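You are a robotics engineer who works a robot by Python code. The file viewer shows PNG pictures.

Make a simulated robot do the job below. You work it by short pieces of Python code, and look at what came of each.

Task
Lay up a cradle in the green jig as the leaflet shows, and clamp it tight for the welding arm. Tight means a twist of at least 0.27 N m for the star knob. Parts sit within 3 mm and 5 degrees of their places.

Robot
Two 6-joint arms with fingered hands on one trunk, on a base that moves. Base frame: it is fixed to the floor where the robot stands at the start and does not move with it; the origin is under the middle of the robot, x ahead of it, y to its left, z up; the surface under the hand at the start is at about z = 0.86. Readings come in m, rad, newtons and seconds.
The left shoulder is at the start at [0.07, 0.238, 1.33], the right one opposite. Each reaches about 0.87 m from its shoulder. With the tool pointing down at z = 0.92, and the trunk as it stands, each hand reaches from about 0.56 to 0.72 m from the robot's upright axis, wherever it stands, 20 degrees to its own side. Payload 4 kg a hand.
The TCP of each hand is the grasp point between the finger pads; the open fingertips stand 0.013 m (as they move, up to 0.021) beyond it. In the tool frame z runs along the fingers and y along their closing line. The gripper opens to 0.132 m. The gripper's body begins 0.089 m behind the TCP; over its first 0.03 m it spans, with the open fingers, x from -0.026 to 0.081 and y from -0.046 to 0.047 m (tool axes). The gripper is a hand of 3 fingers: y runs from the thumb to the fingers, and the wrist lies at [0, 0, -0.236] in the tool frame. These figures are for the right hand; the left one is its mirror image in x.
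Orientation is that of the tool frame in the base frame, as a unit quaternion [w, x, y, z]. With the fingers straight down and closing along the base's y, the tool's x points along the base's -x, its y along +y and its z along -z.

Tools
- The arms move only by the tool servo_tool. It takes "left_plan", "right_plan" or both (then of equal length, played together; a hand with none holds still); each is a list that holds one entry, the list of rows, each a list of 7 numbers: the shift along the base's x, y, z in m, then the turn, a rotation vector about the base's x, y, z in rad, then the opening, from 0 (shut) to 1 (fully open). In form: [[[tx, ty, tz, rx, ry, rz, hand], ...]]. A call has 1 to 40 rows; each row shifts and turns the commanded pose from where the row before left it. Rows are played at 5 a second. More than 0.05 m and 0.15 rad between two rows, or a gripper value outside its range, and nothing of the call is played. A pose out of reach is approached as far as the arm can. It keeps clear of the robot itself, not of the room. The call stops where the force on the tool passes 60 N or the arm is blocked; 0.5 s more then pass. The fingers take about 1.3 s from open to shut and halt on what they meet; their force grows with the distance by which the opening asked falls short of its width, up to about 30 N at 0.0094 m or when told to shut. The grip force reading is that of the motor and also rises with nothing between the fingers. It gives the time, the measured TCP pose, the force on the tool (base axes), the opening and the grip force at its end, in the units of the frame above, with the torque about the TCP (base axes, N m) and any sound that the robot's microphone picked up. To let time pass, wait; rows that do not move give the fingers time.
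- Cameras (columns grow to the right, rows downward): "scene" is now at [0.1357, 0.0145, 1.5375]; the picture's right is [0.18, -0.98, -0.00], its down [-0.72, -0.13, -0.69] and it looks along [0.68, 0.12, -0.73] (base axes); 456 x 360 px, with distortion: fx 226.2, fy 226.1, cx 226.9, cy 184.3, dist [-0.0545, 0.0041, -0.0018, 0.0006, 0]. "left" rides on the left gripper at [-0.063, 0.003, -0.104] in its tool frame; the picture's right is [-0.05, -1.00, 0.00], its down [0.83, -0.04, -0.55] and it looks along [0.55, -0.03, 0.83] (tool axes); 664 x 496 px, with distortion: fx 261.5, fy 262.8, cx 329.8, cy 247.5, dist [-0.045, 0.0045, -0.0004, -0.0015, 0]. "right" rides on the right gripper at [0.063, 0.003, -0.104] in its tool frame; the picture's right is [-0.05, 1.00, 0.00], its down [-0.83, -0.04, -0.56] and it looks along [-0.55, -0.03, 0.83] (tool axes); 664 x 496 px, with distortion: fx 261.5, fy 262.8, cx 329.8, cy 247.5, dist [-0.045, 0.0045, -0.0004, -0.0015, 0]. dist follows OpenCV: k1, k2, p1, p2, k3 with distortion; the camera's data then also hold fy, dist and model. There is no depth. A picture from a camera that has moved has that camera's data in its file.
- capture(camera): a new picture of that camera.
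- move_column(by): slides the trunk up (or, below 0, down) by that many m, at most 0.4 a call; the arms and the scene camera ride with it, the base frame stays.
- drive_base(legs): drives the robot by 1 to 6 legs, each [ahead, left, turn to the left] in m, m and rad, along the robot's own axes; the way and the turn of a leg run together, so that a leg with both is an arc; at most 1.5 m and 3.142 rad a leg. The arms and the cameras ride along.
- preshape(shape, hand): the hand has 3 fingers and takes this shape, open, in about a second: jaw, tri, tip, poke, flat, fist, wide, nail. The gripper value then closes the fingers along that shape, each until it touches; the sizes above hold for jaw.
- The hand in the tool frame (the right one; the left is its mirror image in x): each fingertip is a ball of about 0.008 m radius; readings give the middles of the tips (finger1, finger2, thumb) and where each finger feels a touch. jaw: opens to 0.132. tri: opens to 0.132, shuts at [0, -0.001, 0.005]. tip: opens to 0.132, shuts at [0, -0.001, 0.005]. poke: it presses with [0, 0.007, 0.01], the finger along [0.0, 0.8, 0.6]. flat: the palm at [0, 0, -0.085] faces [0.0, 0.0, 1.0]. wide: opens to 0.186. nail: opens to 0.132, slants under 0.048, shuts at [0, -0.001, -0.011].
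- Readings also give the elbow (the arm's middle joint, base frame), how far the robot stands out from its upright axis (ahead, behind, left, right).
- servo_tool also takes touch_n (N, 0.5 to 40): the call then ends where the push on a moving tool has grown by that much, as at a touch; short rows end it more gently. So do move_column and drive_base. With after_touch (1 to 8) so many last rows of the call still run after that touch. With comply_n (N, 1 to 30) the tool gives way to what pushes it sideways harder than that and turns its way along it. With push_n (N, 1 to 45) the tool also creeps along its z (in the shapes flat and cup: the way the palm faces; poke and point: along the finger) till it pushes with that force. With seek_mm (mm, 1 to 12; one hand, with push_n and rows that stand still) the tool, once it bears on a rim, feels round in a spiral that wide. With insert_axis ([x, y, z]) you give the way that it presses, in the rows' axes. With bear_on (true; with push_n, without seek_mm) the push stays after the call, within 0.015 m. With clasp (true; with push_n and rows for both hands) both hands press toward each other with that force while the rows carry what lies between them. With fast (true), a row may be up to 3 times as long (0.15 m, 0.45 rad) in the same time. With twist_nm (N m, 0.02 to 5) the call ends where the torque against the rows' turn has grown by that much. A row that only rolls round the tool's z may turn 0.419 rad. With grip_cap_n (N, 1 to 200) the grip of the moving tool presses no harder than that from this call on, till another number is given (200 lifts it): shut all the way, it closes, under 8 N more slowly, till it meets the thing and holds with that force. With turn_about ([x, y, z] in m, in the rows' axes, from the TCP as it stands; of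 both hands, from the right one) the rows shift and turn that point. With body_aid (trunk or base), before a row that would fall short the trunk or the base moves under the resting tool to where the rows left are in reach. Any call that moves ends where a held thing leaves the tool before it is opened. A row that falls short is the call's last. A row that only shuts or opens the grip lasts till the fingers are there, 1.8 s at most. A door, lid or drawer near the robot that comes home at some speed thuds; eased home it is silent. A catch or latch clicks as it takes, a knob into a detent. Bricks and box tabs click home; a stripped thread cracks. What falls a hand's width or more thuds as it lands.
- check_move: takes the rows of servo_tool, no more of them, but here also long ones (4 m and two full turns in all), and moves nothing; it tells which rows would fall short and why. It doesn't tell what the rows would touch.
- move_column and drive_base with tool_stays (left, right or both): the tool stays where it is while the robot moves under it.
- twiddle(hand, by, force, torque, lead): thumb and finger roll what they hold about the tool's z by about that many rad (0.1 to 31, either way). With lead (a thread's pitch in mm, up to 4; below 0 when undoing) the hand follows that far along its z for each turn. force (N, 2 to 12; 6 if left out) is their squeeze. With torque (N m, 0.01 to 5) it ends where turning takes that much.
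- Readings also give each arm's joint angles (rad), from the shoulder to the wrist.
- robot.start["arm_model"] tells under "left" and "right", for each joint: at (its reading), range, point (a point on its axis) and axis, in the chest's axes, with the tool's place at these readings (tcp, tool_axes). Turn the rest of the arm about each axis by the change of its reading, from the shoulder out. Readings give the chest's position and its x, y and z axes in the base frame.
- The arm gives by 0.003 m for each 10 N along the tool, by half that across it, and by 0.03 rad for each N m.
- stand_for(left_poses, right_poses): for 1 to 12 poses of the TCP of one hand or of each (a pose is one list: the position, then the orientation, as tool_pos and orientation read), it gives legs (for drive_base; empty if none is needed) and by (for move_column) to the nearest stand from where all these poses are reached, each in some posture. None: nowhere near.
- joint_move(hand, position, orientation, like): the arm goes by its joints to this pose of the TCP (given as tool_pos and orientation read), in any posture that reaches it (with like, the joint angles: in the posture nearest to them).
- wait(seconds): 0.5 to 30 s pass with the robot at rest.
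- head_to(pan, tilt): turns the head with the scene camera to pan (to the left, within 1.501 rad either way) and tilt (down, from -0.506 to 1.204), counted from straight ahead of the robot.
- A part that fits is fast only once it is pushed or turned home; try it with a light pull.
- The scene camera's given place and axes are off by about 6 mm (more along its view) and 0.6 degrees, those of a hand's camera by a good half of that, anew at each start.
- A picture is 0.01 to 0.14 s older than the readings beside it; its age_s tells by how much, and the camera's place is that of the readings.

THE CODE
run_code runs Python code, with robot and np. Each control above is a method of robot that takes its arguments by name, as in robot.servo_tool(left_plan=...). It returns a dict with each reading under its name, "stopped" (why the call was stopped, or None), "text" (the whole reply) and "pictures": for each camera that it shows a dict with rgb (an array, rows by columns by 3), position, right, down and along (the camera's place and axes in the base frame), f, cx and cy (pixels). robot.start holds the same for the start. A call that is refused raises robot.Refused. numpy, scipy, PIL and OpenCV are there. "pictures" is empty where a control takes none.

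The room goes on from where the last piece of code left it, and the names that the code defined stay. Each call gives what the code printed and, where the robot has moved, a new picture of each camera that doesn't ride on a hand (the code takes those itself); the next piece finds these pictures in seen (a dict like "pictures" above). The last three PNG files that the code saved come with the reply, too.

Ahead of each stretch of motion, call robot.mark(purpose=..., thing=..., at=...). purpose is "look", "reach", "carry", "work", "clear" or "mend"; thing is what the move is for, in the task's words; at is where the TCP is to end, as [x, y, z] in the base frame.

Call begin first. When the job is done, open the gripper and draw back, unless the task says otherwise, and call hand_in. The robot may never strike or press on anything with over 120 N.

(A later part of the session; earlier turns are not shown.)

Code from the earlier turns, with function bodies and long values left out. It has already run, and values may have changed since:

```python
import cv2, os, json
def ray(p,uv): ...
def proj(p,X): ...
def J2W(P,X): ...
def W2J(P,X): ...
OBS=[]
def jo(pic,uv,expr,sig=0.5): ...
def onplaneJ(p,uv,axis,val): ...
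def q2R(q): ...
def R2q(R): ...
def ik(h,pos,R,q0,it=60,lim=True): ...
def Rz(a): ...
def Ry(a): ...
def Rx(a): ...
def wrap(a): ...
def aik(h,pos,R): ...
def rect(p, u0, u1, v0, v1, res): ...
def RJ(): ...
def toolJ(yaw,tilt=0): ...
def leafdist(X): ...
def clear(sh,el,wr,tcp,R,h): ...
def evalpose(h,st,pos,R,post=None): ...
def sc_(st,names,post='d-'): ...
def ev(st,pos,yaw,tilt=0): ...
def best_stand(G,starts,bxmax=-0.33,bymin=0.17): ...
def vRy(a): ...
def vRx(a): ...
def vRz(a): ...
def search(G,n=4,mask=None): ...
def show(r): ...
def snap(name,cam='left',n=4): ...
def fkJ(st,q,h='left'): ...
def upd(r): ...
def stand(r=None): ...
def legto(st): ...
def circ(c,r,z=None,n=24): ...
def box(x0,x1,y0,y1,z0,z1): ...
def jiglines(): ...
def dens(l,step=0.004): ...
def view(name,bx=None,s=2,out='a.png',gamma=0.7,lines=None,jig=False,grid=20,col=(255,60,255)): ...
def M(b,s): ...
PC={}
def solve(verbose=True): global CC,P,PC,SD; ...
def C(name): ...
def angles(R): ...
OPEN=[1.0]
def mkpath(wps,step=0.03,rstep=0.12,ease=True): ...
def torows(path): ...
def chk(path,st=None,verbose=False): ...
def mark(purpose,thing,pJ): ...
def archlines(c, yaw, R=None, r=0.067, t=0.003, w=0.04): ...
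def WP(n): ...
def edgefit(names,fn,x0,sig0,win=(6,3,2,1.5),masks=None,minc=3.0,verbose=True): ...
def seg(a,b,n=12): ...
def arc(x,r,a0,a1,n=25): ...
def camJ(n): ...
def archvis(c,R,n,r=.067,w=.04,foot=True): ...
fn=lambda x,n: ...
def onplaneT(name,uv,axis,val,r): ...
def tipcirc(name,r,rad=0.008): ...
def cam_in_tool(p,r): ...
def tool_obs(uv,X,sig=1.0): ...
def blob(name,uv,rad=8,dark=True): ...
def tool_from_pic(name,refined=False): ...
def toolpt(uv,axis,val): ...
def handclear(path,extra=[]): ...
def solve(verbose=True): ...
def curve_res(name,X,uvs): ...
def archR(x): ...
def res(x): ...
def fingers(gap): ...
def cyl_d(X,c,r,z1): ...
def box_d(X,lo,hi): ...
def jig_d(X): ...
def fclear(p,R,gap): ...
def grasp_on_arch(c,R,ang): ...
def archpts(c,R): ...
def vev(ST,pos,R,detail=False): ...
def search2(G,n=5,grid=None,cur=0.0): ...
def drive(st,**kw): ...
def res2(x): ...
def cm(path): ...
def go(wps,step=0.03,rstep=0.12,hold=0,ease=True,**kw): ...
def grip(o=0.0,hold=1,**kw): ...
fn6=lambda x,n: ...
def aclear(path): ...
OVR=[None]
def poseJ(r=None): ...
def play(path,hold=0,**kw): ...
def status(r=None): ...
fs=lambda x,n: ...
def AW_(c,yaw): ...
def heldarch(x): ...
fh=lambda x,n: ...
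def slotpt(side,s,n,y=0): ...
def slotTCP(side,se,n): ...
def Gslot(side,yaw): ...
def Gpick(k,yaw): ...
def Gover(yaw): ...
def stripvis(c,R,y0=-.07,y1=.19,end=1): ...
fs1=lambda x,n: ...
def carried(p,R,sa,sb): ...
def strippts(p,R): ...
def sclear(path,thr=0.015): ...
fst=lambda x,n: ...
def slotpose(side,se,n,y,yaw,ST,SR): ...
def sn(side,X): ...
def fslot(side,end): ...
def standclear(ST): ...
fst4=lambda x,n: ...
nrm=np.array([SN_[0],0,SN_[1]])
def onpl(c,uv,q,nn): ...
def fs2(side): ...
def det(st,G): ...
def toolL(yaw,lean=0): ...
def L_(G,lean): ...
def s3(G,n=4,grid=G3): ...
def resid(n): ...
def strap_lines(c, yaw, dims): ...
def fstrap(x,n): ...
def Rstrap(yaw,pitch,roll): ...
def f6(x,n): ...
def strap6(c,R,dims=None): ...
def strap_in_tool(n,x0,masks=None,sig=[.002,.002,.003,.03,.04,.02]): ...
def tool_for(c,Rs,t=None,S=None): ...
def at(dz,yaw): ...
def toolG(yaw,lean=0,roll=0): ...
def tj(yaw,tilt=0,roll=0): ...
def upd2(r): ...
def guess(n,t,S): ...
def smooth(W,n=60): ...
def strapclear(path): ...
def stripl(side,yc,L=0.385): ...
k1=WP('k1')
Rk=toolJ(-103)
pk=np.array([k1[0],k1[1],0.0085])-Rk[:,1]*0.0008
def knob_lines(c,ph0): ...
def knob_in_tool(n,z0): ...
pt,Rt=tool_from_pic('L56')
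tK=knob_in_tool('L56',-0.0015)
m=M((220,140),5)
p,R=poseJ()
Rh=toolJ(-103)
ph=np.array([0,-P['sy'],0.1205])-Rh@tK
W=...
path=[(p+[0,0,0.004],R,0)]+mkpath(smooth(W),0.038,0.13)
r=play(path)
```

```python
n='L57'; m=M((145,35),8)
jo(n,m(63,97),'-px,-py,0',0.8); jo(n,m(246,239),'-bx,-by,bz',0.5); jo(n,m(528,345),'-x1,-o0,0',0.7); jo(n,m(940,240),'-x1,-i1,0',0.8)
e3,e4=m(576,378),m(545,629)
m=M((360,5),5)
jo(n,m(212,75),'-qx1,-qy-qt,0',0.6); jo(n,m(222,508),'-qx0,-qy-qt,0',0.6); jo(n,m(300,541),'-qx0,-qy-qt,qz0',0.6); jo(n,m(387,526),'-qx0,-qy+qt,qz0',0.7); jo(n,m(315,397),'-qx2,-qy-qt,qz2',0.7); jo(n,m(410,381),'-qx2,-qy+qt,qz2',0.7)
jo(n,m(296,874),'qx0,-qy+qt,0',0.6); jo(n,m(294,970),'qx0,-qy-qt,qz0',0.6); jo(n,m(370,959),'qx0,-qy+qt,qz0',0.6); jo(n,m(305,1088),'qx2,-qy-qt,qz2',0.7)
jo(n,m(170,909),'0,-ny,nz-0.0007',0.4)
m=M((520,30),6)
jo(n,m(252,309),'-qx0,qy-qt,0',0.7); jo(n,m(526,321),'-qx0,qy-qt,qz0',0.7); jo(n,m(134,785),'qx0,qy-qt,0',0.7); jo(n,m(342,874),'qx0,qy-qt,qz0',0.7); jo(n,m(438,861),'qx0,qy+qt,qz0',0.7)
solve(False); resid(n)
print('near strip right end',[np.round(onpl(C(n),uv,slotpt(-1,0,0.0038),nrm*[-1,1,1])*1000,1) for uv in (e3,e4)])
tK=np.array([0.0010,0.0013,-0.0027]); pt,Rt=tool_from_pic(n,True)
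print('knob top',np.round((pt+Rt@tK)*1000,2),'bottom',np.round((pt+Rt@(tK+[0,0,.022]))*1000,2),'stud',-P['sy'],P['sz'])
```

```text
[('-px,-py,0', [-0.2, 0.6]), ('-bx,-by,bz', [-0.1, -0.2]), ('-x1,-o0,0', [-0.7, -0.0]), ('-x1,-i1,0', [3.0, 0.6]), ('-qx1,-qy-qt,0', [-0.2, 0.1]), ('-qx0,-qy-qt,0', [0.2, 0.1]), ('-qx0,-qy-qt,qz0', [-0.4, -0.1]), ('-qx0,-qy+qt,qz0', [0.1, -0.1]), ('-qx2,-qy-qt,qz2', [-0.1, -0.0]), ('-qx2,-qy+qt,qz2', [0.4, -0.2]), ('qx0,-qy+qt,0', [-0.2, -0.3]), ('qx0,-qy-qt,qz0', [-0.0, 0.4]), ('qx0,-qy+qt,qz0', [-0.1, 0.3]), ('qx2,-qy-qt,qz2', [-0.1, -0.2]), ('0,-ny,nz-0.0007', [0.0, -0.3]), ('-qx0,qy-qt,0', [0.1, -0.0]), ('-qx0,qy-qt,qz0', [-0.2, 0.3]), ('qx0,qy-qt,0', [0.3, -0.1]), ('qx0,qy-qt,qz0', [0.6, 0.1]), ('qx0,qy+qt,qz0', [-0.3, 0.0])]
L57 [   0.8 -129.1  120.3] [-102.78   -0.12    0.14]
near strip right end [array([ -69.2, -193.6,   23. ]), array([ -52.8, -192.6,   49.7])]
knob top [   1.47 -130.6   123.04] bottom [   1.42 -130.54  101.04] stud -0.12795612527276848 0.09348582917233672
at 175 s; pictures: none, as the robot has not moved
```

```python
OVR[0]=(pt,Rt); Rv=toolJ(angles(Rt)[0])
def ktool(ztop,y=-P['sy'],R=None):
    R=Rv if R is None else R
    return (np.array([0,y,ztop])-R@tK,R,0)
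path=[ktool(z) for z in (0.1215,0.119,0.117,0.1155,0.114,0.1125,0.111,0.1095,0.108,0.106,0.104,0.102,0.100,0.098)]
print(cm(path)); mark('carry','star knob',ktool(0.113)[0])
r=play(path,touch_n=2.5); print(r['text'][-300:])
snap('L58',n=6); view('L58',(140,20,480,320),4,'/tmp/a.png',0.6,jig=True); knob_in_tool('L58',-0.0027)
```

```text
True
t 178.3 stop stopped in row 12 (left hand): the force on the tool changed by as much as was asked; the commanded pose now lies on the row's line, as far along as the tool got | J [  -1.5 -124.6  102.3] ang [-102.83    0.22   -0.06] | F_J [-0.6  1.1 -0.1] T_J [-0.03  0.01 -0.03] | gap 0.0304 grip 14.2 | dz 0.159 {'left_touch': [[-0.0093, 0.0167, 0.005], [0.0087, 0.0182, 0.0044], [-0.0001, -0.0175, 0.0036]]}
7, 0.1071, 1.4884]
chest axes: [[0.4965, -0.868, -0.0021], [0.868, 0.4965, 0.0007], [0.0004, -0.0022, 1.0]]
head pan, tilt: [0.852, 0.848]
stopped in row 12 (left hand): the force on the tool changed by as much as was asked; the commanded pose now lies on the row's line, as far along as the tool got
hole px [329.51 236.07] area 288.0 tool [ 1.12  1.28 -2.7 ]
at 178 s; pictures: scene, a.png
```

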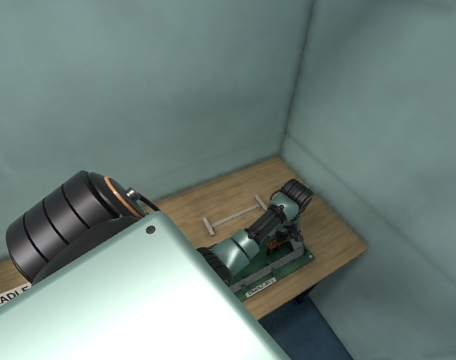

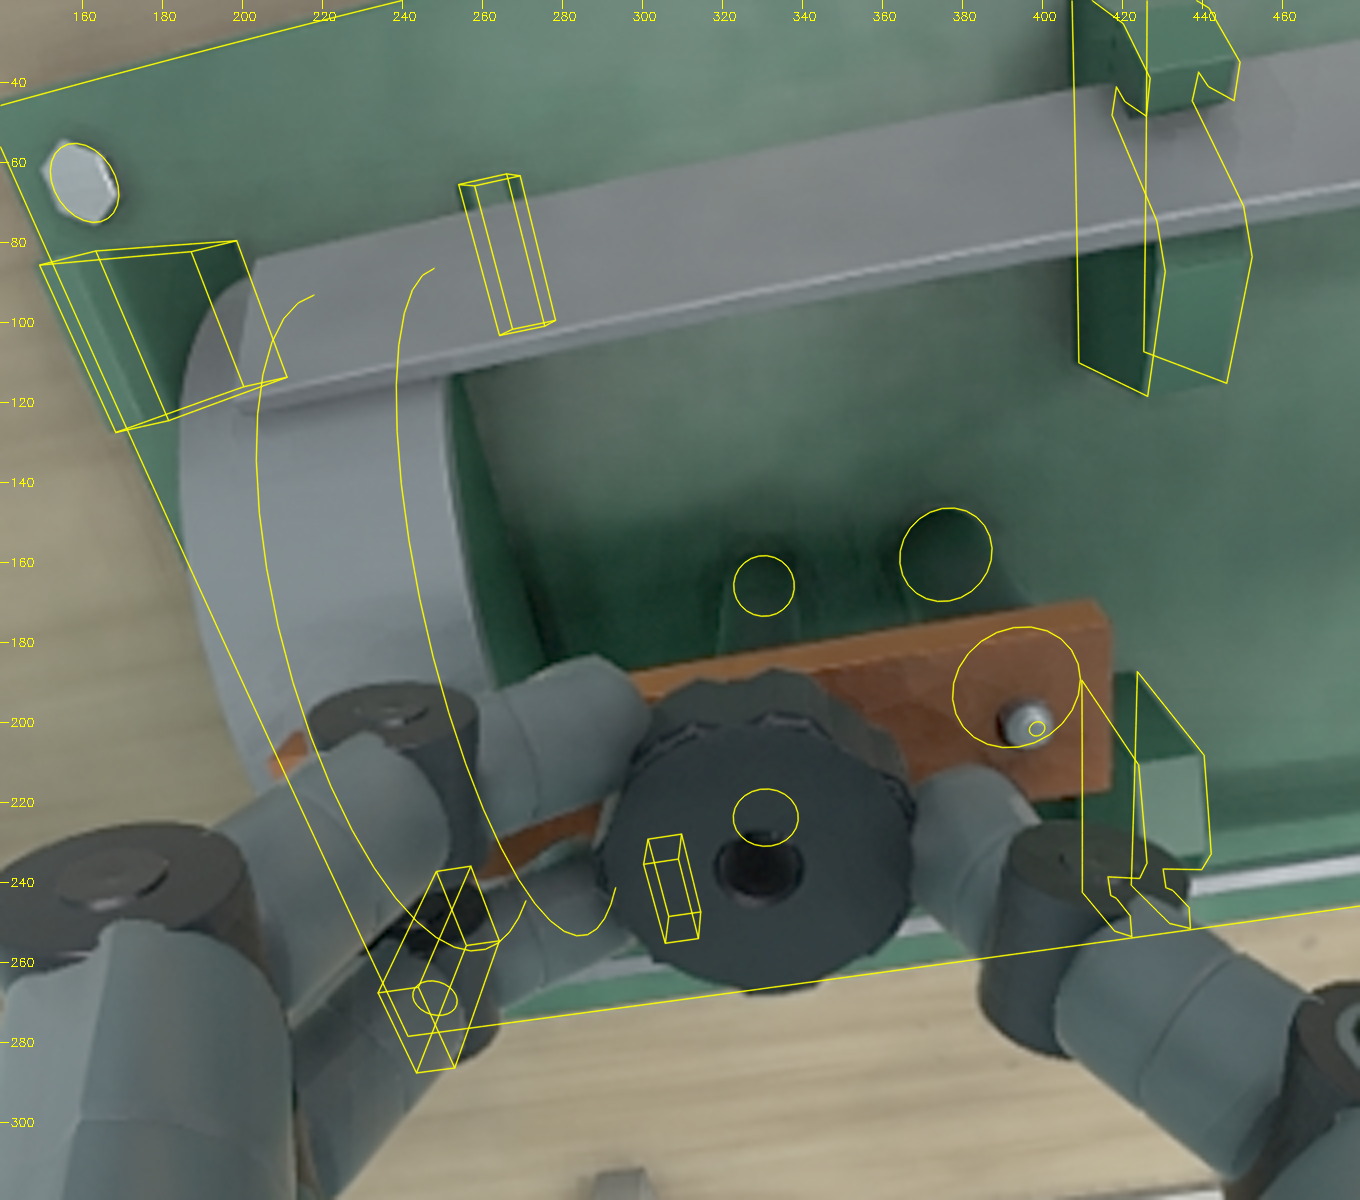

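```python
p,R=poseJ()
mark('work','star knob',p+[0,0,-0.006])
r=robot.twiddle(hand='left',by=9.4,force=6,torque=0.12,lead=1.25)
upd2(r); print(r['text'][-700:]); print(r['left_fingertips'])
snap('L59',n=6); view('L59',(140,20,480,320),4,'/tmp/a.png',0.6)
```

```text
t 215.8 stop None | J [   0.1 -125.9  101.1] ang [-102.02   -0.17   -0.19] | F_J [-0.3  0.3 -0.1] T_J [-0.02 -0.05  0.  ] | gap 0.0407 grip 0.1 | dz 0.159 {'fingers rolled': 9.407, 'strokes': 5}
_force: [0.1, -0.9, 0.3]
right_mean force: [0.07, -0.05, -0.03]
right_ft_torque: [0.01, -0.03, 0.0]
right_finger_gap: 0.1321
right_grip_force: 0.1
right_shape: jaw
right_fingertips: [[0.0121, 0.0736, 0.0045], [-0.0122, 0.0742, 0.0056], [-0.0005, -0.0753, 0.0034]]
right_joint angles: [-0.213, 2.41, 0.0, 2.107, -0.901, 0.984, 1.993]
right_elbow: [-0.3325, -0.2447, 1.7142]
trunk travel left (down, up): [-0.934, 0.006]
robot x, y, heading: [-0.0094, 0.1091, -1.054]
stands out: [0.567, 0.268, 0.293, 0.53]
chest position: [-0.0146, 0.1069, 1.4885]
chest axes: [[0.4965, -0.868, -0.0022], [0.868, 0.4965, 0.0007], [0.0005, -0.0023, 1.0]]
head pan, tilt: [0.852, 0.848]
fingers rolled: 9.407
strokes: 5
[[-0.0124, 0.0291, 0.0063], [0.0123, 0.0295, 0.0046], [-0.0003, -0.0294, 0.0047]]
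at 216 s; pictures: scene, a.png
```

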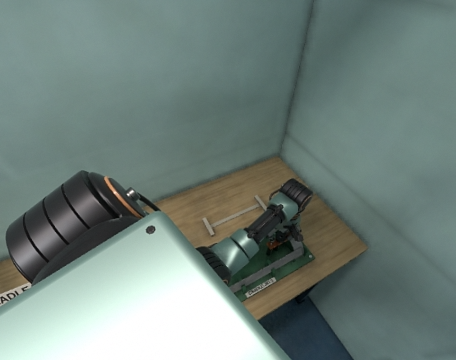

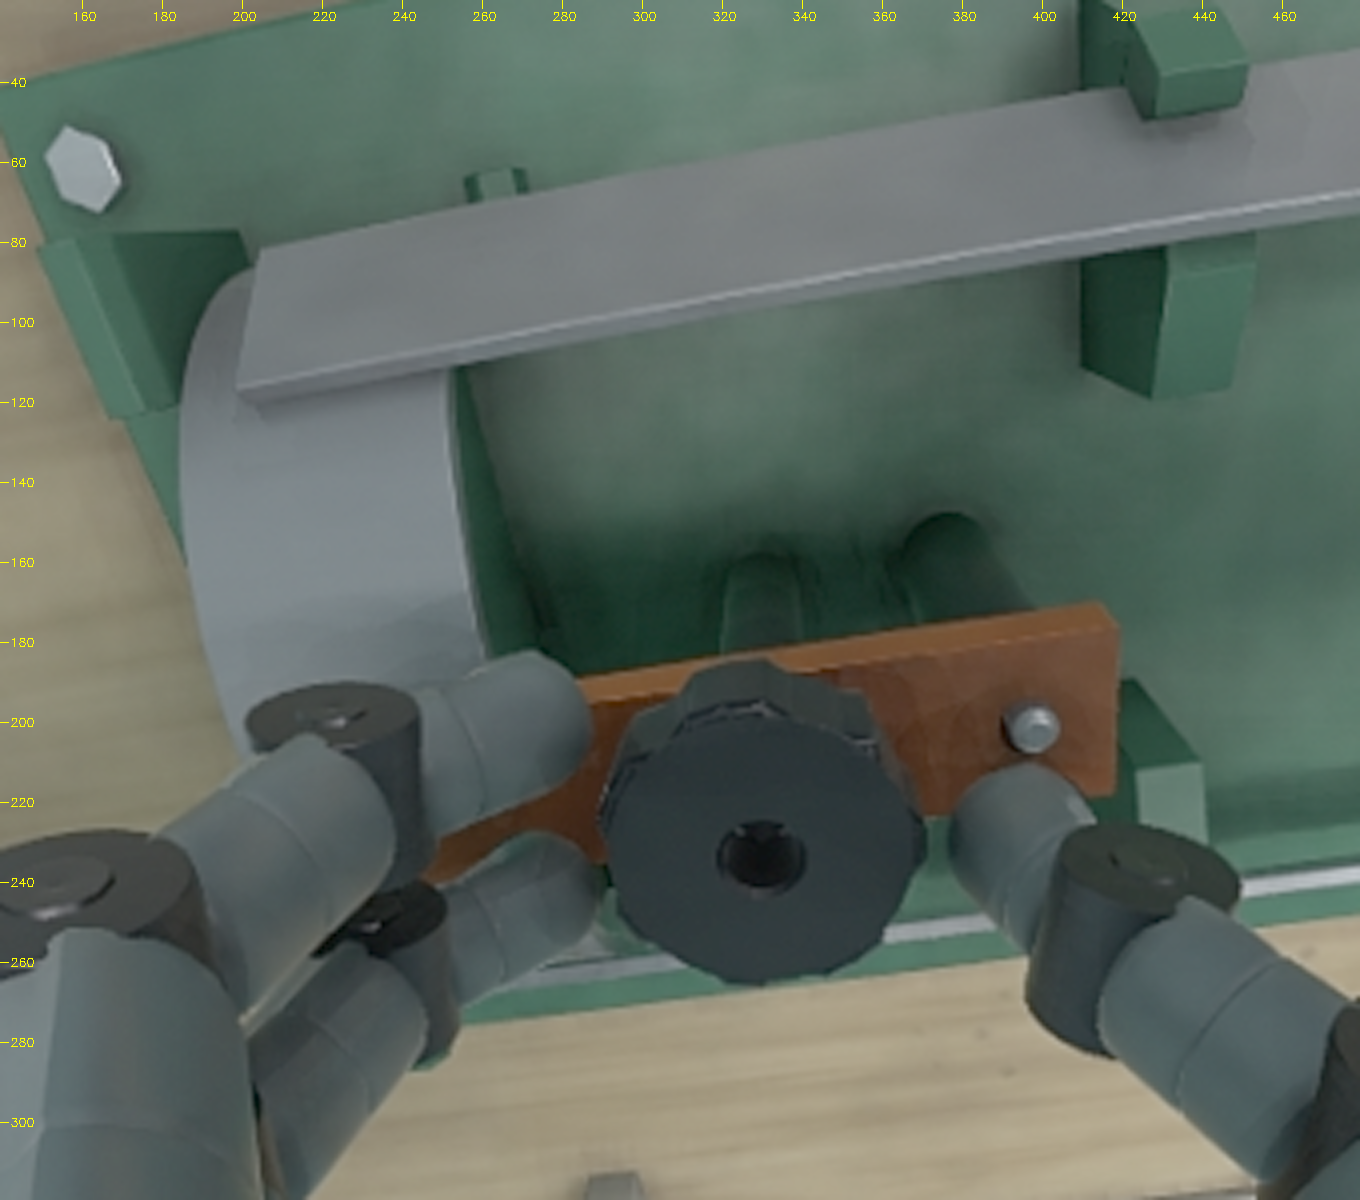

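```python
def autoreg(n,ref,half=7,maxd=6,verbose=True):
    """carry the clicked jig points of picture ref over to picture n by matching warped patches"""
    OBS[:]=[o for o in OBS if o[0]!=n]; PC.pop(n,None)
    ca,cb=C(ref),C(n); ga,gb=[np.log(c['f32'].astype(np.float32)+8) for c in (ca,cb)]; cnt=0
    for o in [o for o in OBS if o[0]==ref]:
        X=eval(o[2],globals(),P); Xj=W2J(P,X)
        ua=proj(ca,J2W(P,[Xj,Xj+[.003,0,0],Xj+[0,.003,0]])); ub=proj(cb,J2W(P,[Xj,Xj+[.003,0,0],Xj+[0,.003,0]]))
        if np.linalg.norm(ua[0]-o[1])>1.3 or not(15<ub[0,0]<648 and 15<ub[0,1]<480): continue
        A=(ua[1:]-ua[0]).T@np.linalg.inv((ub[1:]-ub[0]).T); S=4
        g=np.arange(-half*S,half*S+1)/S; G=np.stack(np.meshgrid(g,g),-1)@A.T+o[1]
        T=cv2.remap(ga,G[...,0].astype(np.float32),G[...,1].astype(np.float32),cv2.INTER_CUBIC)
        g=np.arange(-(half+maxd)*S,(half+maxd)*S+1)/S; G=np.stack(np.meshgrid(g,g),-1)+ub[0]
        I=cv2.remap(gb,G[...,0].astype(np.float32),G[...,1].astype(np.float32),cv2.INTER_CUBIC)
        Rm=cv2.matchTemplate(I,T,cv2.TM_CCOEFF_NORMED); _,mx,_,loc=cv2.minMaxLoc(Rm)
        if mx>0.88 and min(loc)>0 and max(loc)<2*maxd*S: jo(n,ub[0]+np.array(loc)/S-maxd,o[4],o[3]); cnt+=1
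    solve(False)
    if verbose: print(cnt,'points'); resid(n)
def knob_z(n,y,uv=None):
    c=C(n)
    if uv is None:
        x=edgefit([n],lambda x,n:[circ([x[0],x[1],0.103],0.00455,n=36)],KZ0(n),[.002,.002],win=(4,2,1.5),minc=1.0,verbose=False); uv=proj(c,J2W(P,[x[0],x[1],0.103]))[0]
    o,d=ray(c,uv); a=W2J(P,o); b=W2J(P,o+d)-a; t=-((a[:2]-[0,y])@b[:2])/(b[:2]@b[:2]); X=a+t*b; print(n,'uv',np.round(uv,2),'knob top',np.round(X*1000,2)); return X
def KZ0(n): return onplaneJ(C(n),(329.8,235),2,0.103)[:2]
for n in ('L58','L59'): autoreg(n,'L57'); knob_z(n,-P['sy'])
view('L58',(280,180,380,275),8,'/tmp/a.png',0.45); view('L59',(280,180,380,275),8,'/tmp/b.png',0.45)
```

```text
18 points
[('-px,-py,0', [-0.2, 0.8]), ('-bx,-by,bz', [0.1, -0.1]), ('-x1,-o0,0', [-0.3, 0.1]), ('-qx1,-qy-qt,0', [0.1, 0.3]), ('-qx0,-qy-qt,0', [0.2, -0.0]), ('-qx0,-qy-qt,qz0', [-0.1, 0.2]), ('-qx0,-qy+qt,qz0', [0.2, 0.2]), ('-qx2,-qy-qt,qz2', [0.1, -0.2]), ('-qx2,-qy+qt,qz2', [0.3, 0.0]), ('qx0,-qy+qt,0', [-1.0, -1.1]), ('qx0,-qy-qt,qz0', [-0.4, 0.1]), ('qx0,-qy+qt,qz0', [0.1, 0.4]), ('0,-ny,nz-0.0007', [0.1, -0.2]), ('-qx0,qy-qt,0', [0.3, -0.4]), ('-qx0,qy-qt,qz0', [-0.3, 0.2]), ('qx0,qy-qt,0', [0.5, -0.2]), ('qx0,qy-qt,qz0', [0.5, 0.2]), ('qx0,qy+qt,qz0', [-0.3, 0.0])]
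L58 [  -0.4 -127.1  102.4] [-102.81    0.25   -0.08]
L58 uv [330.67 235.95] knob top [   0.09 -127.44  104.87]
18 points
[('-px,-py,0', [-0.2, 0.6]), ('-bx,-by,bz', [0.0, -0.1]), ('-x1,-o0,0', [-0.2, 0.1]), ('-qx1,-qy-qt,0', [-0.0, 0.5]), ('-qx0,-qy-qt,0', [0.1, 0.1]), ('-qx0,-qy-qt,qz0', [-0.3, -0.1]), ('-qx0,-qy+qt,qz0', [-0.1, 0.2]), ('-qx2,-qy-qt,qz2', [0.0, -0.2]), ('-qx2,-qy+qt,qz2', [0.7, -0.2]), ('qx0,-qy+qt,0', [-1.6, -1.3]), ('qx0,-qy-qt,qz0', [-0.5, 0.2]), ('qx0,-qy+qt,qz0', [0.0, 0.5]), ('0,-ny,nz-0.0007', [0.3, -0.2]), ('-qx0,qy-qt,0', [0.4, -0.3]), ('-qx0,qy-qt,qz0', [-0.3, 0.3]), ('qx0,qy-qt,0', [0.3, 0.0]), ('qx0,qy-qt,qz0', [0.6, 0.1]), ('qx0,qy+qt,qz0', [-0.2, 0.1])]
L59 [   0.4 -127.4  101.2] [-101.98   -0.12   -0.15]
L59 uv [331.27 233.46] knob top [   0.08 -127.39  102.82]
at 216 s; pictures: a.png, b.png
```

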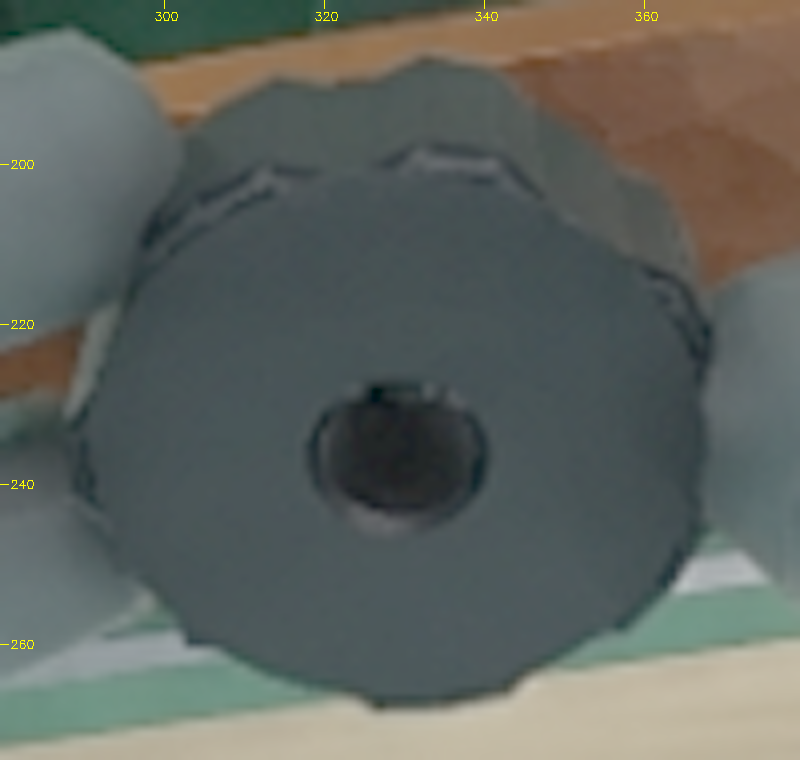

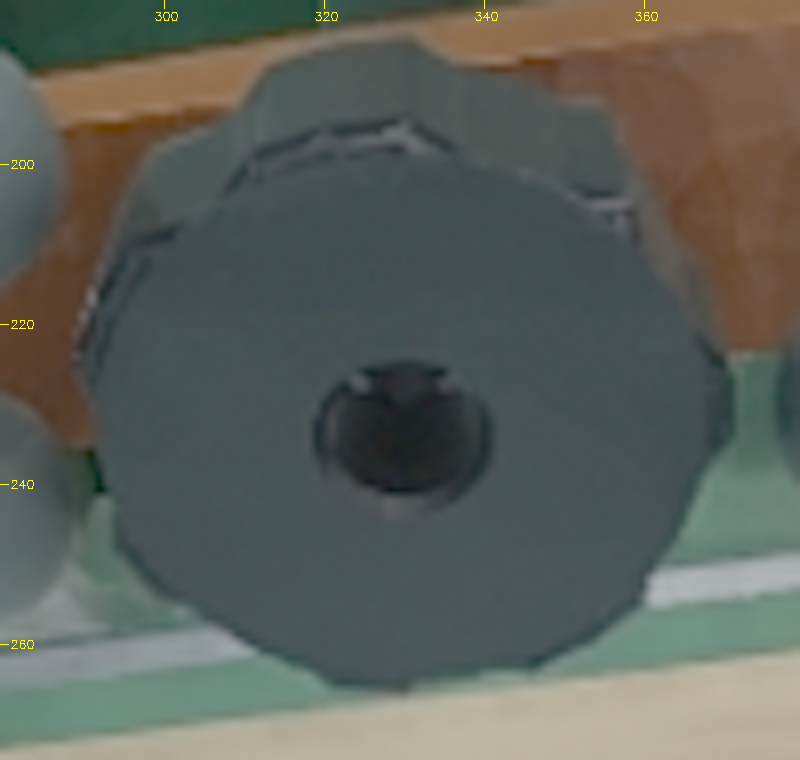

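```python
p,R=poseJ()
mark('work','star knob',p+[0,0,-0.0035])
r=robot.twiddle(hand='left',by=24,force=8,torque=0.36,lead=1.25)
upd2(r); print(r['text'][-500:]); print(r['left_fingertips'],r['left_joint angles'])
snap('L60',n=6); view('L60',None,2,'/tmp/a.png',0.6,jig=True)
```

```text
t 301.0 stop the twist at the wrist rose to the torque asked for | J [  -4.6 -124.8   96.3] ang [172.33  -1.43  -0.11] | F_J [ 0.2  0.4 -0.2] T_J [-0.02 -0.05 -0.01] | gap 0.0419 grip 0.0 | dz 0.159 {'left_touch': [None, None, [-0.001, -0.0209, 0.0041]], 'fingers rolled': 17.209, 'strokes': 10}
]
right_joint angles: [-0.213, 2.41, 0.0, 2.107, -0.901, 0.984, 1.993]
right_elbow: [-0.3325, -0.2447, 1.7142]
trunk travel left (down, up): [-0.934, 0.006]
robot x, y, heading: [-0.0093, 0.1091, -1.054]
stands out: [0.538, 0.268, 0.293, 0.53]
chest position: [-0.0145, 0.107, 1.4885]
chest axes: [[0.4965, -0.868, -0.0022], [0.868, 0.4965, 0.0006], [0.0006, -0.0022, 1.0]]
head pan, tilt: [0.852, 0.848]
fingers rolled: 17.209
strokes: 10
stopped: the twist at the wrist rose to the torque asked for
[[-0.0118, 0.0289, 0.0052], [0.0123, 0.0295, 0.0046], [0.0004, -0.0292, 0.0036]] [0.258, -0.033, 0.0, 1.468, -0.007, -1.73, -1.936]
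at 301 s; pictures: scene, a.png
```

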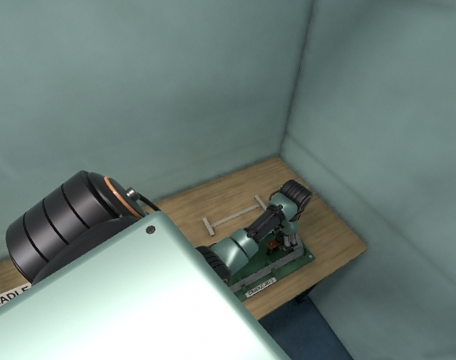

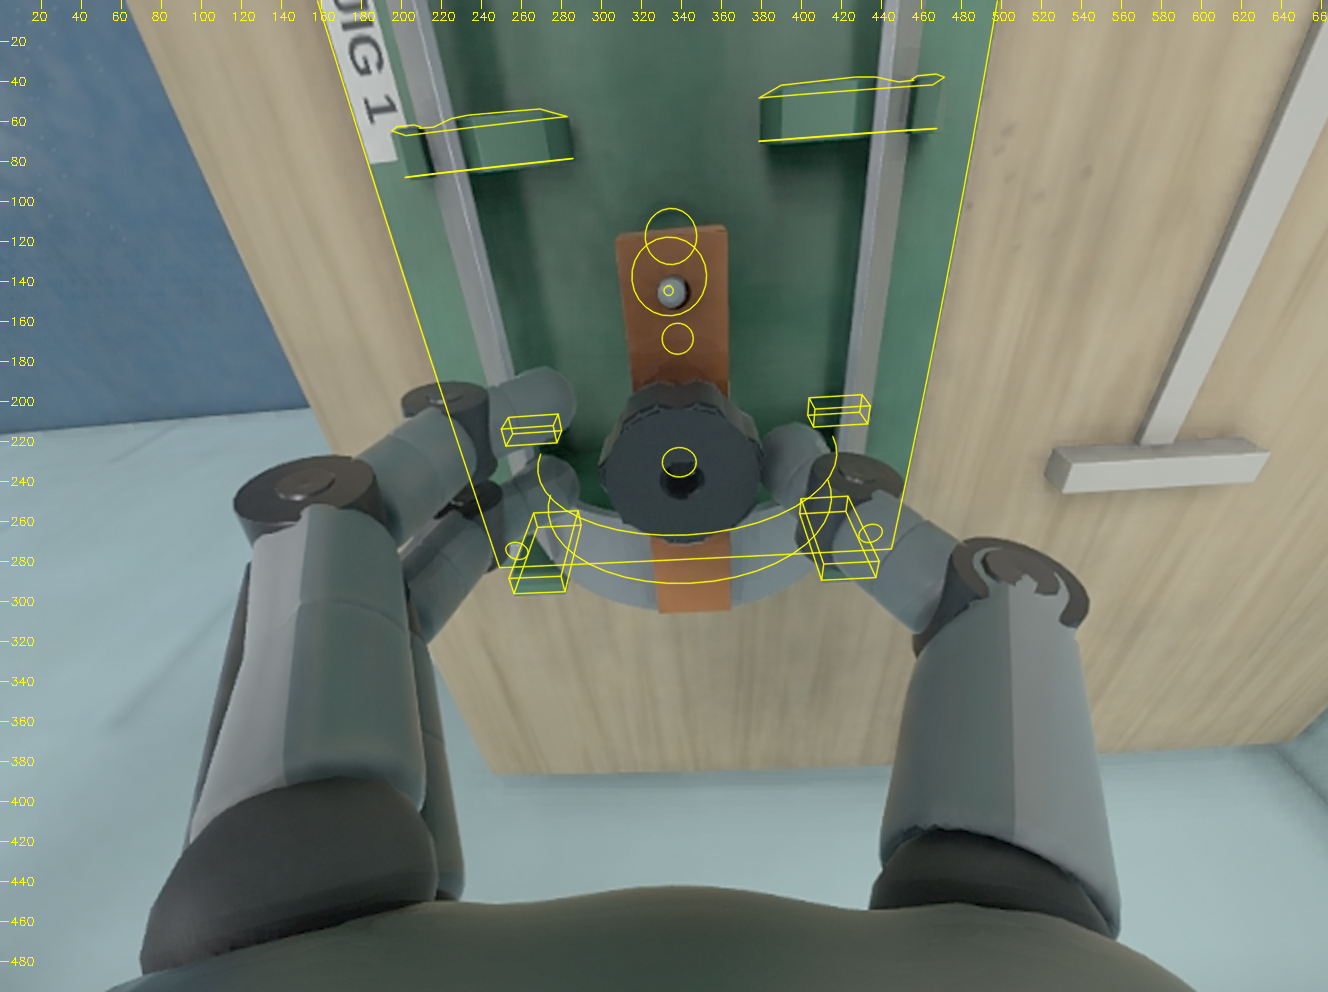

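```python
autoreg('L60','L52'); 
view('L60',(290,180,390,280),9,'/tmp/a.png',0.45)
def KZ0(n): return np.array([0,-P['sy']]) if tool_from_pic(n)[0][1]<0 else np.array([0,P['sy']])
def knob_z(n,y,z0=0.1):
    c=C(n); x=edgefit([n],lambda x,n:[circ([x[0],x[1],z0],0.00455,n=36)],[0,y],[.002,.002],win=(4,2,1.5),minc=1.0,verbose=False); uv=proj(c,J2W(P,[x[0],x[1],z0]))[0]
    o,d=ray(c,uv); a=W2J(P,o); b=W2J(P,o+d)-a; t=-((a[:2]-[0,y])@b[:2])/(b[:2]@b[:2]); X=a+t*b; print(n,'uv',np.round(uv,2),'knob top',np.round(X*1000,2)); return X
knob_z('L60',-P['sy'])
print(r['text'][:900])
```

```text
8 points
[('-qx0,-qy-qt,qz0', [0.3, 0.0]), ('-qx2,-qy+qt,qz2', [-0.1, 0.4]), ('-qx0,-qy-qt,0', [0.1, 0.4]), ('-qx0,-qy+qt,0', [-0.8, -1.8]), ('qx0,-qy+qt,qz0', [0.2, 0.6]), ('qx2,-qy+qt,qz2', [-0.3, 0.4]), ('qx0,-qy-qt,0', [-0.0, -0.6]), ('qx0,-qy+qt,0', [0.3, -0.8])]
L60 [  -4.  -126.5   95.7] [172.23  -1.43   0.07]
L60 uv [339.46 239.49] knob top [  -0.38 -127.94  100.16]
t: 301.0
left_tool_pos: [0.421, -0.2133, 0.9687]
left_orientation: [0.011, 0.758, -0.652, -0.006]
left_force: [1.0, 0.1, 0.9]
left_mean force: [0.08, 0.46, -0.22]
left_ft_torque: [-0.01, -0.05, -0.01]
left_finger_gap: 0.0419
left_grip_force: 0.0
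left_shape: tip
left_fingertips: [[-0.0118, 0.0289, 0.0052], [0.0123, 0.0295, 0.0046], [0.0004, -0.0292, 0.0036]]
left_touch: [-, -, [-0.001, -0.0209, 0.0041]]
left_joint angles: [0.258, -0.033, 0.0, 1.468, -0.007, -1.73, -1.936]
left_elbow: [0.2713, 0.0642, 1.1883]
right_tool_pos: [-0.1258, -0.4267, 1.3184]
right_orientation: [0.0, 0.501, 0.865, 0.002]
right_force: [1.0, -1.3, -0.6]
right_mean force: [-0.09, 0.04, 0.27]
right_ft_torque: [-0.01, -0.03, -0.01]
right_finger_gap: 0.1321
right_grip_force: 0.1
right_shape: jaw
right_fingertips: [[0.0121, 0.0736, 0.0045], [-0.0122, 0.0742, 0.0056], [-0.0005, -0.0753, 0.0034]]
right_joint angles: [-0.21
at 301 s; pictures: a.png
```

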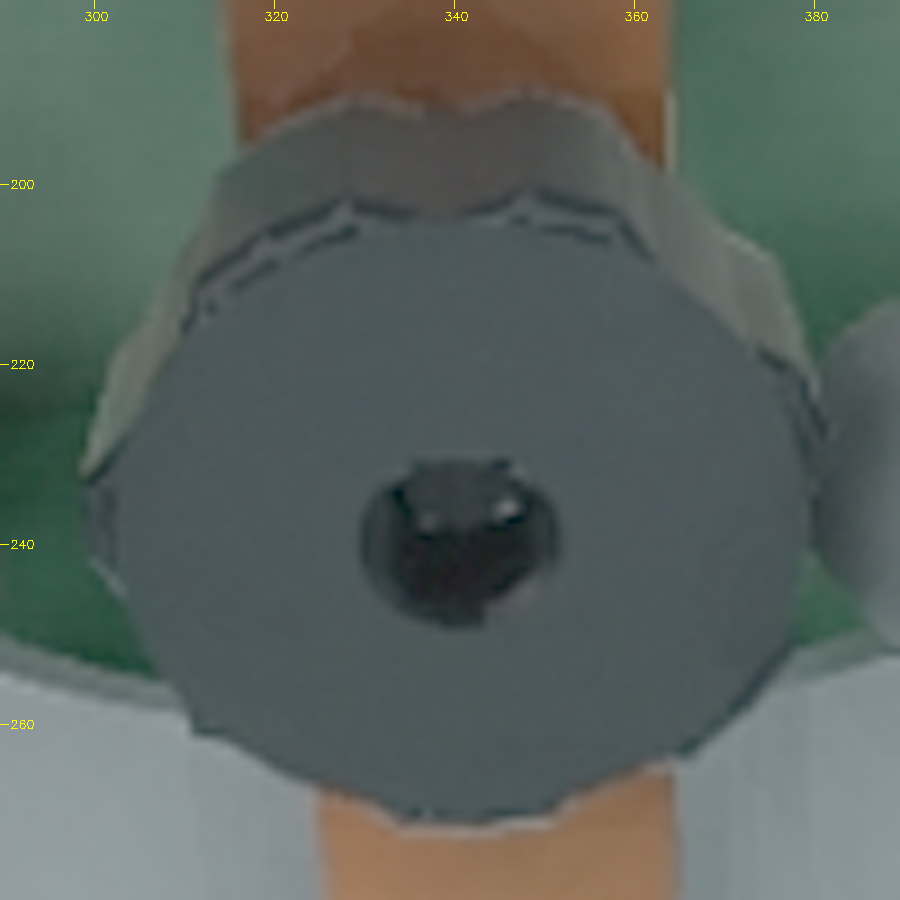

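```python
pt,Rt=tool_from_pic('L60',True); OVR[0]=(pt,Rt); y0=angles(Rt)[0]
tK2=np.array([0.0003,0.0011,-0.0025])
def kpose(yaw,y,ztop=0.0997,o=0):
    R=toolJ(yaw); return (np.array([0,y,ztop])-R@tK2,R,o)
OPEN[0]=0.32
mark('work','star knob',kpose(y0,-P['sy'])[0])
r=play([kpose(y0,-P['sy'],o=0.32),kpose(y0,-P['sy'])],hold=3,grip_cap_n=30)
snap('L61',n=4)
def axis_torque(r):
    p,R=poseJ(r); F=RJ().T@np.array(r.get('left_mean force',r['left_force'])); T=RJ().T@np.array(r['left_ft_torque']); 
    return (T+np.cross(-R@tK2,F))[2]
print('axis torque',axis_torque(r))
p,R=poseJ(); c=p+R@tK2
path=[(c-Rz(-a)@R@tK2,Rz(-a)@R,0) for a in np.arange(1,21)*0.025]
print(cm(path))
r=play(path,twist_nm=0.38); print('axis torque',axis_torque(r), r['left_ft_torque'], r['left_fingertips'])
snap('L62',n=4); view('L61',(240,170,420,290),5,'/tmp/a.png',0.45); view('L62',(240,170,420,290),5,'/tmp/b.png',0.45)
```

```text
t 302.9 stop None | J [  -0.  -127.4   96.2] ang [172.17  -0.25  -0.03] | F_J [-2.3 -0.5  0. ] T_J [ 0.01  0.12 -0.07] | gap 0.0314 grip 29.8 | dz 0.159 {'left_touch': [[-0.0094, 0.0161, 0.0051], [0.0092, 0.0164, 0.0053], [0.0001, -0.0185, 0.0031]]}
axis torque -0.07017827502969096
True
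t 306.4 stop stopped in row 9 (left hand): the torque grew by the amount asked; the commanded pose is now the measured one | J [  -0.1 -127.5   96.3] ang [162.28  -0.15   0.05] | F_J [-1.4 -1.6 -0.4] T_J [0.   0.08 0.23] | gap 0.0308 grip 30.1 | dz 0.159 {'left_touch': [[-0.0093, 0.0165, 0.0053], [0.0091, 0.0156, 0.0046], [0.0008, -0.0179, 0.0036]]}
axis torque 0.22815440338766751 [-0.02, 0.08, 0.23] [[-0.0118, 0.0198, 0.0051], [0.0116, 0.0201, 0.0051], [0.0002, -0.0246, 0.003]]
at 306 s; pictures: scene, a.png, b.png
```

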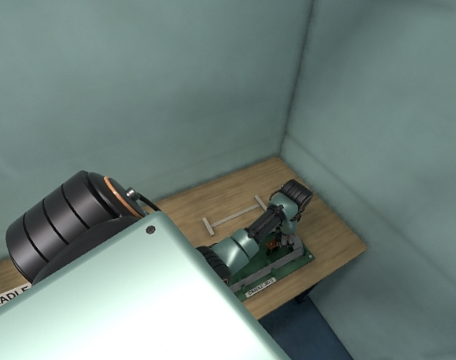

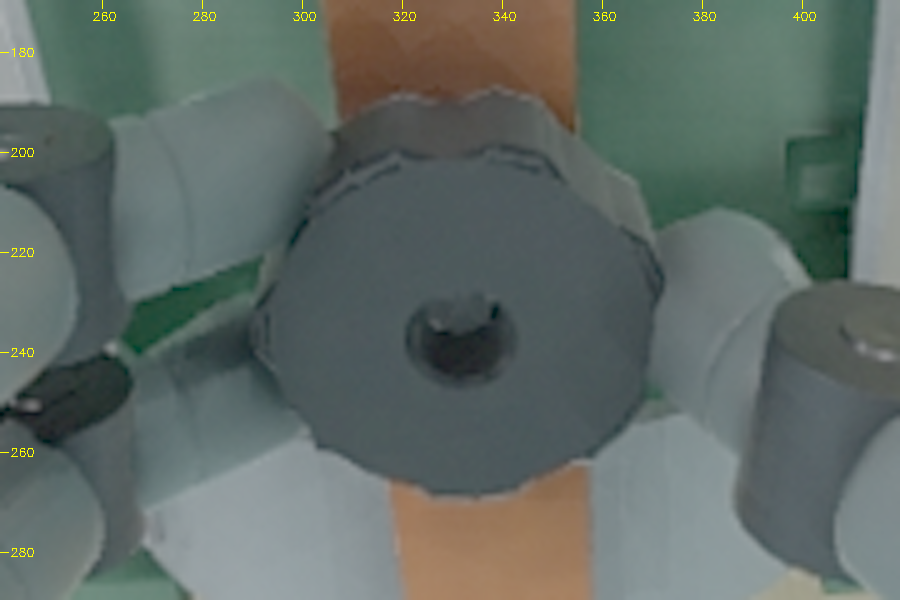

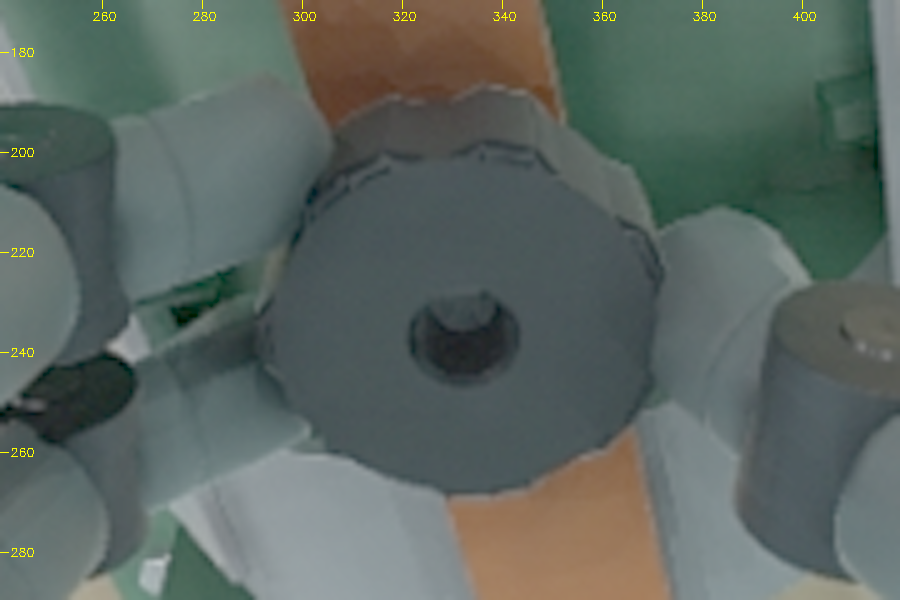

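```python
p,R=poseJ(); c=p+R@tK2
path=[(c-Rz(-a)@R@tK2,Rz(-a)@R,0) for a in np.arange(1,26)*0.022]
print(cm(path))
r=play(path,twist_nm=0.18); print('axis torque',axis_torque(r), r['left_ft_torque'], r['left_fingertips'], r['left_joint angles'])
snap('L63',n=4); view('L63',(240,170,420,290),5,'/tmp/b.png',0.45); print([k for k in r if 'sound' in k or 'hear' in k])
```

```text
True
t 309.1 stop stopped in row 7 (left hand): the torque grew by the amount asked; the commanded pose is now the measured one | J [  -0.2 -127.6   96.2] ang [155.87  -0.3    0.11] | F_J [-2.6 -2.2 -0.4] T_J [-0.01  0.03  0.36] | gap 0.0308 grip 30.2 | dz 0.159 {'left_touch': [[-0.01, 0.0161, 0.0051], [0.0089, 0.0158, 0.0055], [0.0, -0.0178, 0.0039]]}
axis torque 0.3571540546785406 [-0.02, 0.03, 0.36] [[-0.0118, 0.0198, 0.0051], [0.0116, 0.0201, 0.0051], [0.0002, -0.0246, 0.003]] [0.262, -0.035, 0.0, 1.466, -0.028, -1.728, -2.224]
[]
at 309 s; pictures: scene, b.png
```

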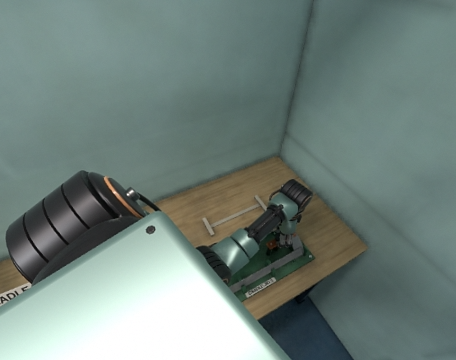

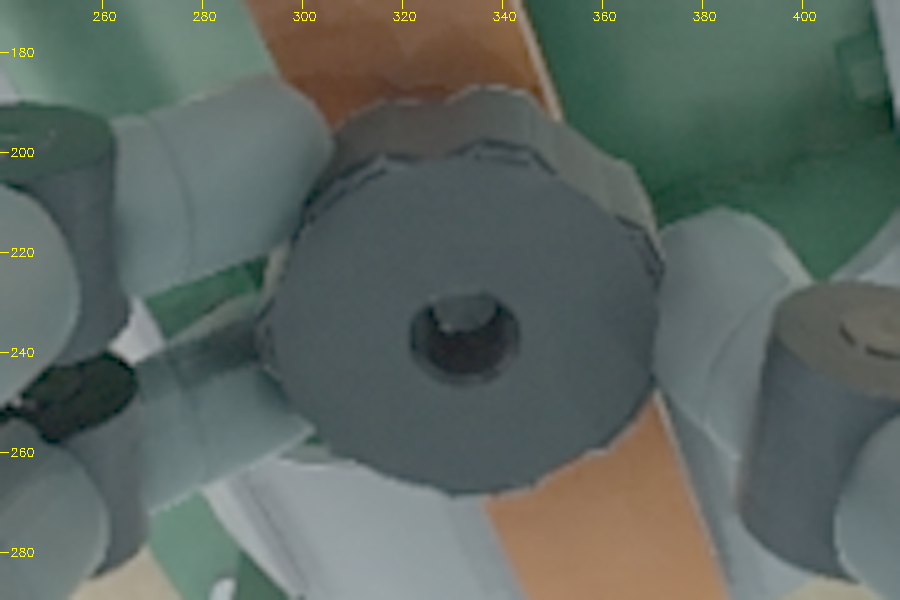

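```python
k2=WP('k2'); print(k2)
xs=np.arange(-0.46,-0.29,0.01); ys=np.arange(0.30,0.56,0.01); hs=np.radians(np.arange(-84,-44,2)); zs=[0.08,0.10,0.12,0.14,0.16]
G4=np.array(np.meshgrid(xs,ys,hs,zs,indexing='ij')).reshape(4,-1).T; G4=G4[standclear(G4)>0.04]; print(G4.shape)
Y=toolJ(-90)
K2=[([k2[0],k2[1],0.007],Y),([k2[0]-.003,k2[1]-.003,0.034],Y)]
RT=[([0.37,0.48,0.034],Y),([0.35,0.35,0.04],Y),([0.29,0.22,0.07],Y),([0.2,0.15,0.10],Y),([0.1,0.13,0.125],Y)]
KL2=[([0,0.128,0.12],Y),([0,0.128,0.096],Y)]
print('one stand'); s3(K2+RT+KL2,4,G4); s3(K2+KL2,3,G4)
print('pick only, trunk up'); s3(K2,4,G4[G4[:,3]>0.15]); s3(K2,4,G4[G4[:,3]>0.13])
det(stand(),KL2+RT)
```

```text
[0.3834 0.5869 0.01  ]
(27675, 4)
one stand
[-0.36   0.41  -1.187  0.14 ] -68.0 [0.1  0.13 0.14 0.31 0.18 0.09 0.14 0.09 0.09]
[-0.35   0.38  -1.187  0.14 ] -68.0 [0.09 0.12 0.08 0.23 0.23 0.11 0.14 0.09 0.1 ]
[-0.39   0.49  -1.187  0.12 ] -68.0 [0.1  0.15 0.25 0.18 0.12 0.09 0.14 0.08 0.09]
[-0.35   0.39  -1.187  0.14 ] -68.0 [0.13 0.12 0.09 0.25 0.21 0.1  0.14 0.08 0.08]

[-0.36   0.41  -1.187  0.14 ] -68.0 [0.1  0.13 0.09 0.09]
[-0.35   0.38  -1.187  0.14 ] -68.0 [0.09 0.12 0.09 0.1 ]
[-0.39   0.49  -1.187  0.12 ] -68.0 [0.1  0.15 0.08 0.09]

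pick only, trunk up
[-0.31   0.39  -0.908  0.16 ] -52.0 [0.3 0.3]
[-0.29   0.35  -0.838  0.16 ] -48.0 [0.3 0.3]
[-0.3    0.37  -0.873  0.16 ] -50.0 [0.3 0.3]
[-0.3    0.38  -0.873  0.16 ] -50.0 [0.29 0.31]

[-0.31   0.39  -0.908  0.16 ] -52.0 [0.3 0.3]
[-0.29   0.35  -0.838  0.16 ] -48.0 [0.3 0.3]
[-0.3    0.37  -0.873  0.16 ] -50.0 [0.3 0.3]
[-0.3    0.38  -0.873  0.16 ] -50.0 [0.29 0.31]

   [0.    0.128 0.12 ] m [0.24] q [-0.54  0.34 -0.    2.28  0.29 -1.7  -0.01] d [0.109]
   [0.    0.128 0.096] m [0.31] q [-0.54  0.3  -0.    2.21  0.26 -1.64 -0.06] d [0.107]
   [0.37  0.48  0.034] m [0.16] q [-1.    1.1  -0.    0.86  2.21 -0.65 -1.54] d [0.141]
   [0.35 0.35 0.04] m [0.] q [-1.03  1.27 -0.    1.21  1.88 -0.55 -0.94] d [0.149]
   [0.29 0.22 0.07] m [-0.17] q [-0.96  1.44 -0.    1.56  1.45 -0.61 -0.25] d [0.127]
   [0.2  0.15 0.1 ] m [-0.02] q [-0.73  1.29 -0.    1.87  1.07 -0.96  0.12] d [0.112]
   [0.1   0.13  0.125] m [0.29] q [-0.6   0.98 -0.    2.15  0.78 -1.35  0.25] d [0.093]
at 309 s; pictures: none, as the robot has not moved
```

```python
SB=np.array([-0.36,0.41,np.radians(-68),0.16])
p,R=poseJ(); pu=np.array([0.06,-0.10,0.135]); Ru=toolJ(-175)
OPEN[0]=0.37
path=[(p,R,0.37)]+mkpath(smooth([(p+[0,0,0.022],R,0.37),(p+[0.02,0.008,0.036],toolJ(-192),0.4),(pu,Ru,0.42)]),0.025,0.13); OPEN[0]=0
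chk(path); print(cm(path)); pb,Rb=carried(pu,Ru,stand(),SB); print(pb,angles(Rb),vev(SB,pb,Rb,True),legto(SB),standclear(SB))
s0=stand()
for t in np.linspace(0,1,5):
    s=s0+(SB-s0)*t; q=carried(pu,Ru,s0,s); print(vev(s,*q,True)[2].round(3),standclear(s).round(3),end=' ')
mark('clear','star knob',pu)
r=play(path)
snap('L64',n=6)
mark('reach','second star knob',[k2[0],k2[1],0.008])
r=drive(SB)
view('L64',None,2,'/tmp/a.png',0.7)
```

```text
rows 8 min margin 0.097 at 1 min clearance 0.122 max dq 0.12
True
[0.0893 0.0694 0.135 ] [-166.5    0.     0. ] (array([0.1718]), array([[ 0.2388,  0.1507,  0.    ,  1.5968,  0.1517, -1.8353, -1.7152]]), array([0.0903])) [-0.10965569012960133, 0.007828223974736023, 0.1483150166697096] [0.044]
[0.122] [0.048] [0.109] [0.03] [0.105] [0.037] [0.098] [0.042] [0.09] [0.044] t 312.1 stop None | J [ 60.5 -98.4 135.7] ang [-175.58   -0.06    0.25] | F_J [ 0.3 -0.2 -1. ] T_J [-0.03  0.01  0.  ] | gap 0.0541 grip 0.0 | dz 0.16 {}
t 313.9 stop None | J [ 86.7  70.8 136.8] ang [-167.35    0.08   -0.08] | F_J [-0.6 -0.6  0.1] T_J [ 0.02  0.   -0.01] | gap 0.0541 grip 0.0 | dz 0.158 {}
stand [-0.3606  0.4147 -1.1901  0.1583] -68.18924708712578
at 314 s; pictures: scene, a.png
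```

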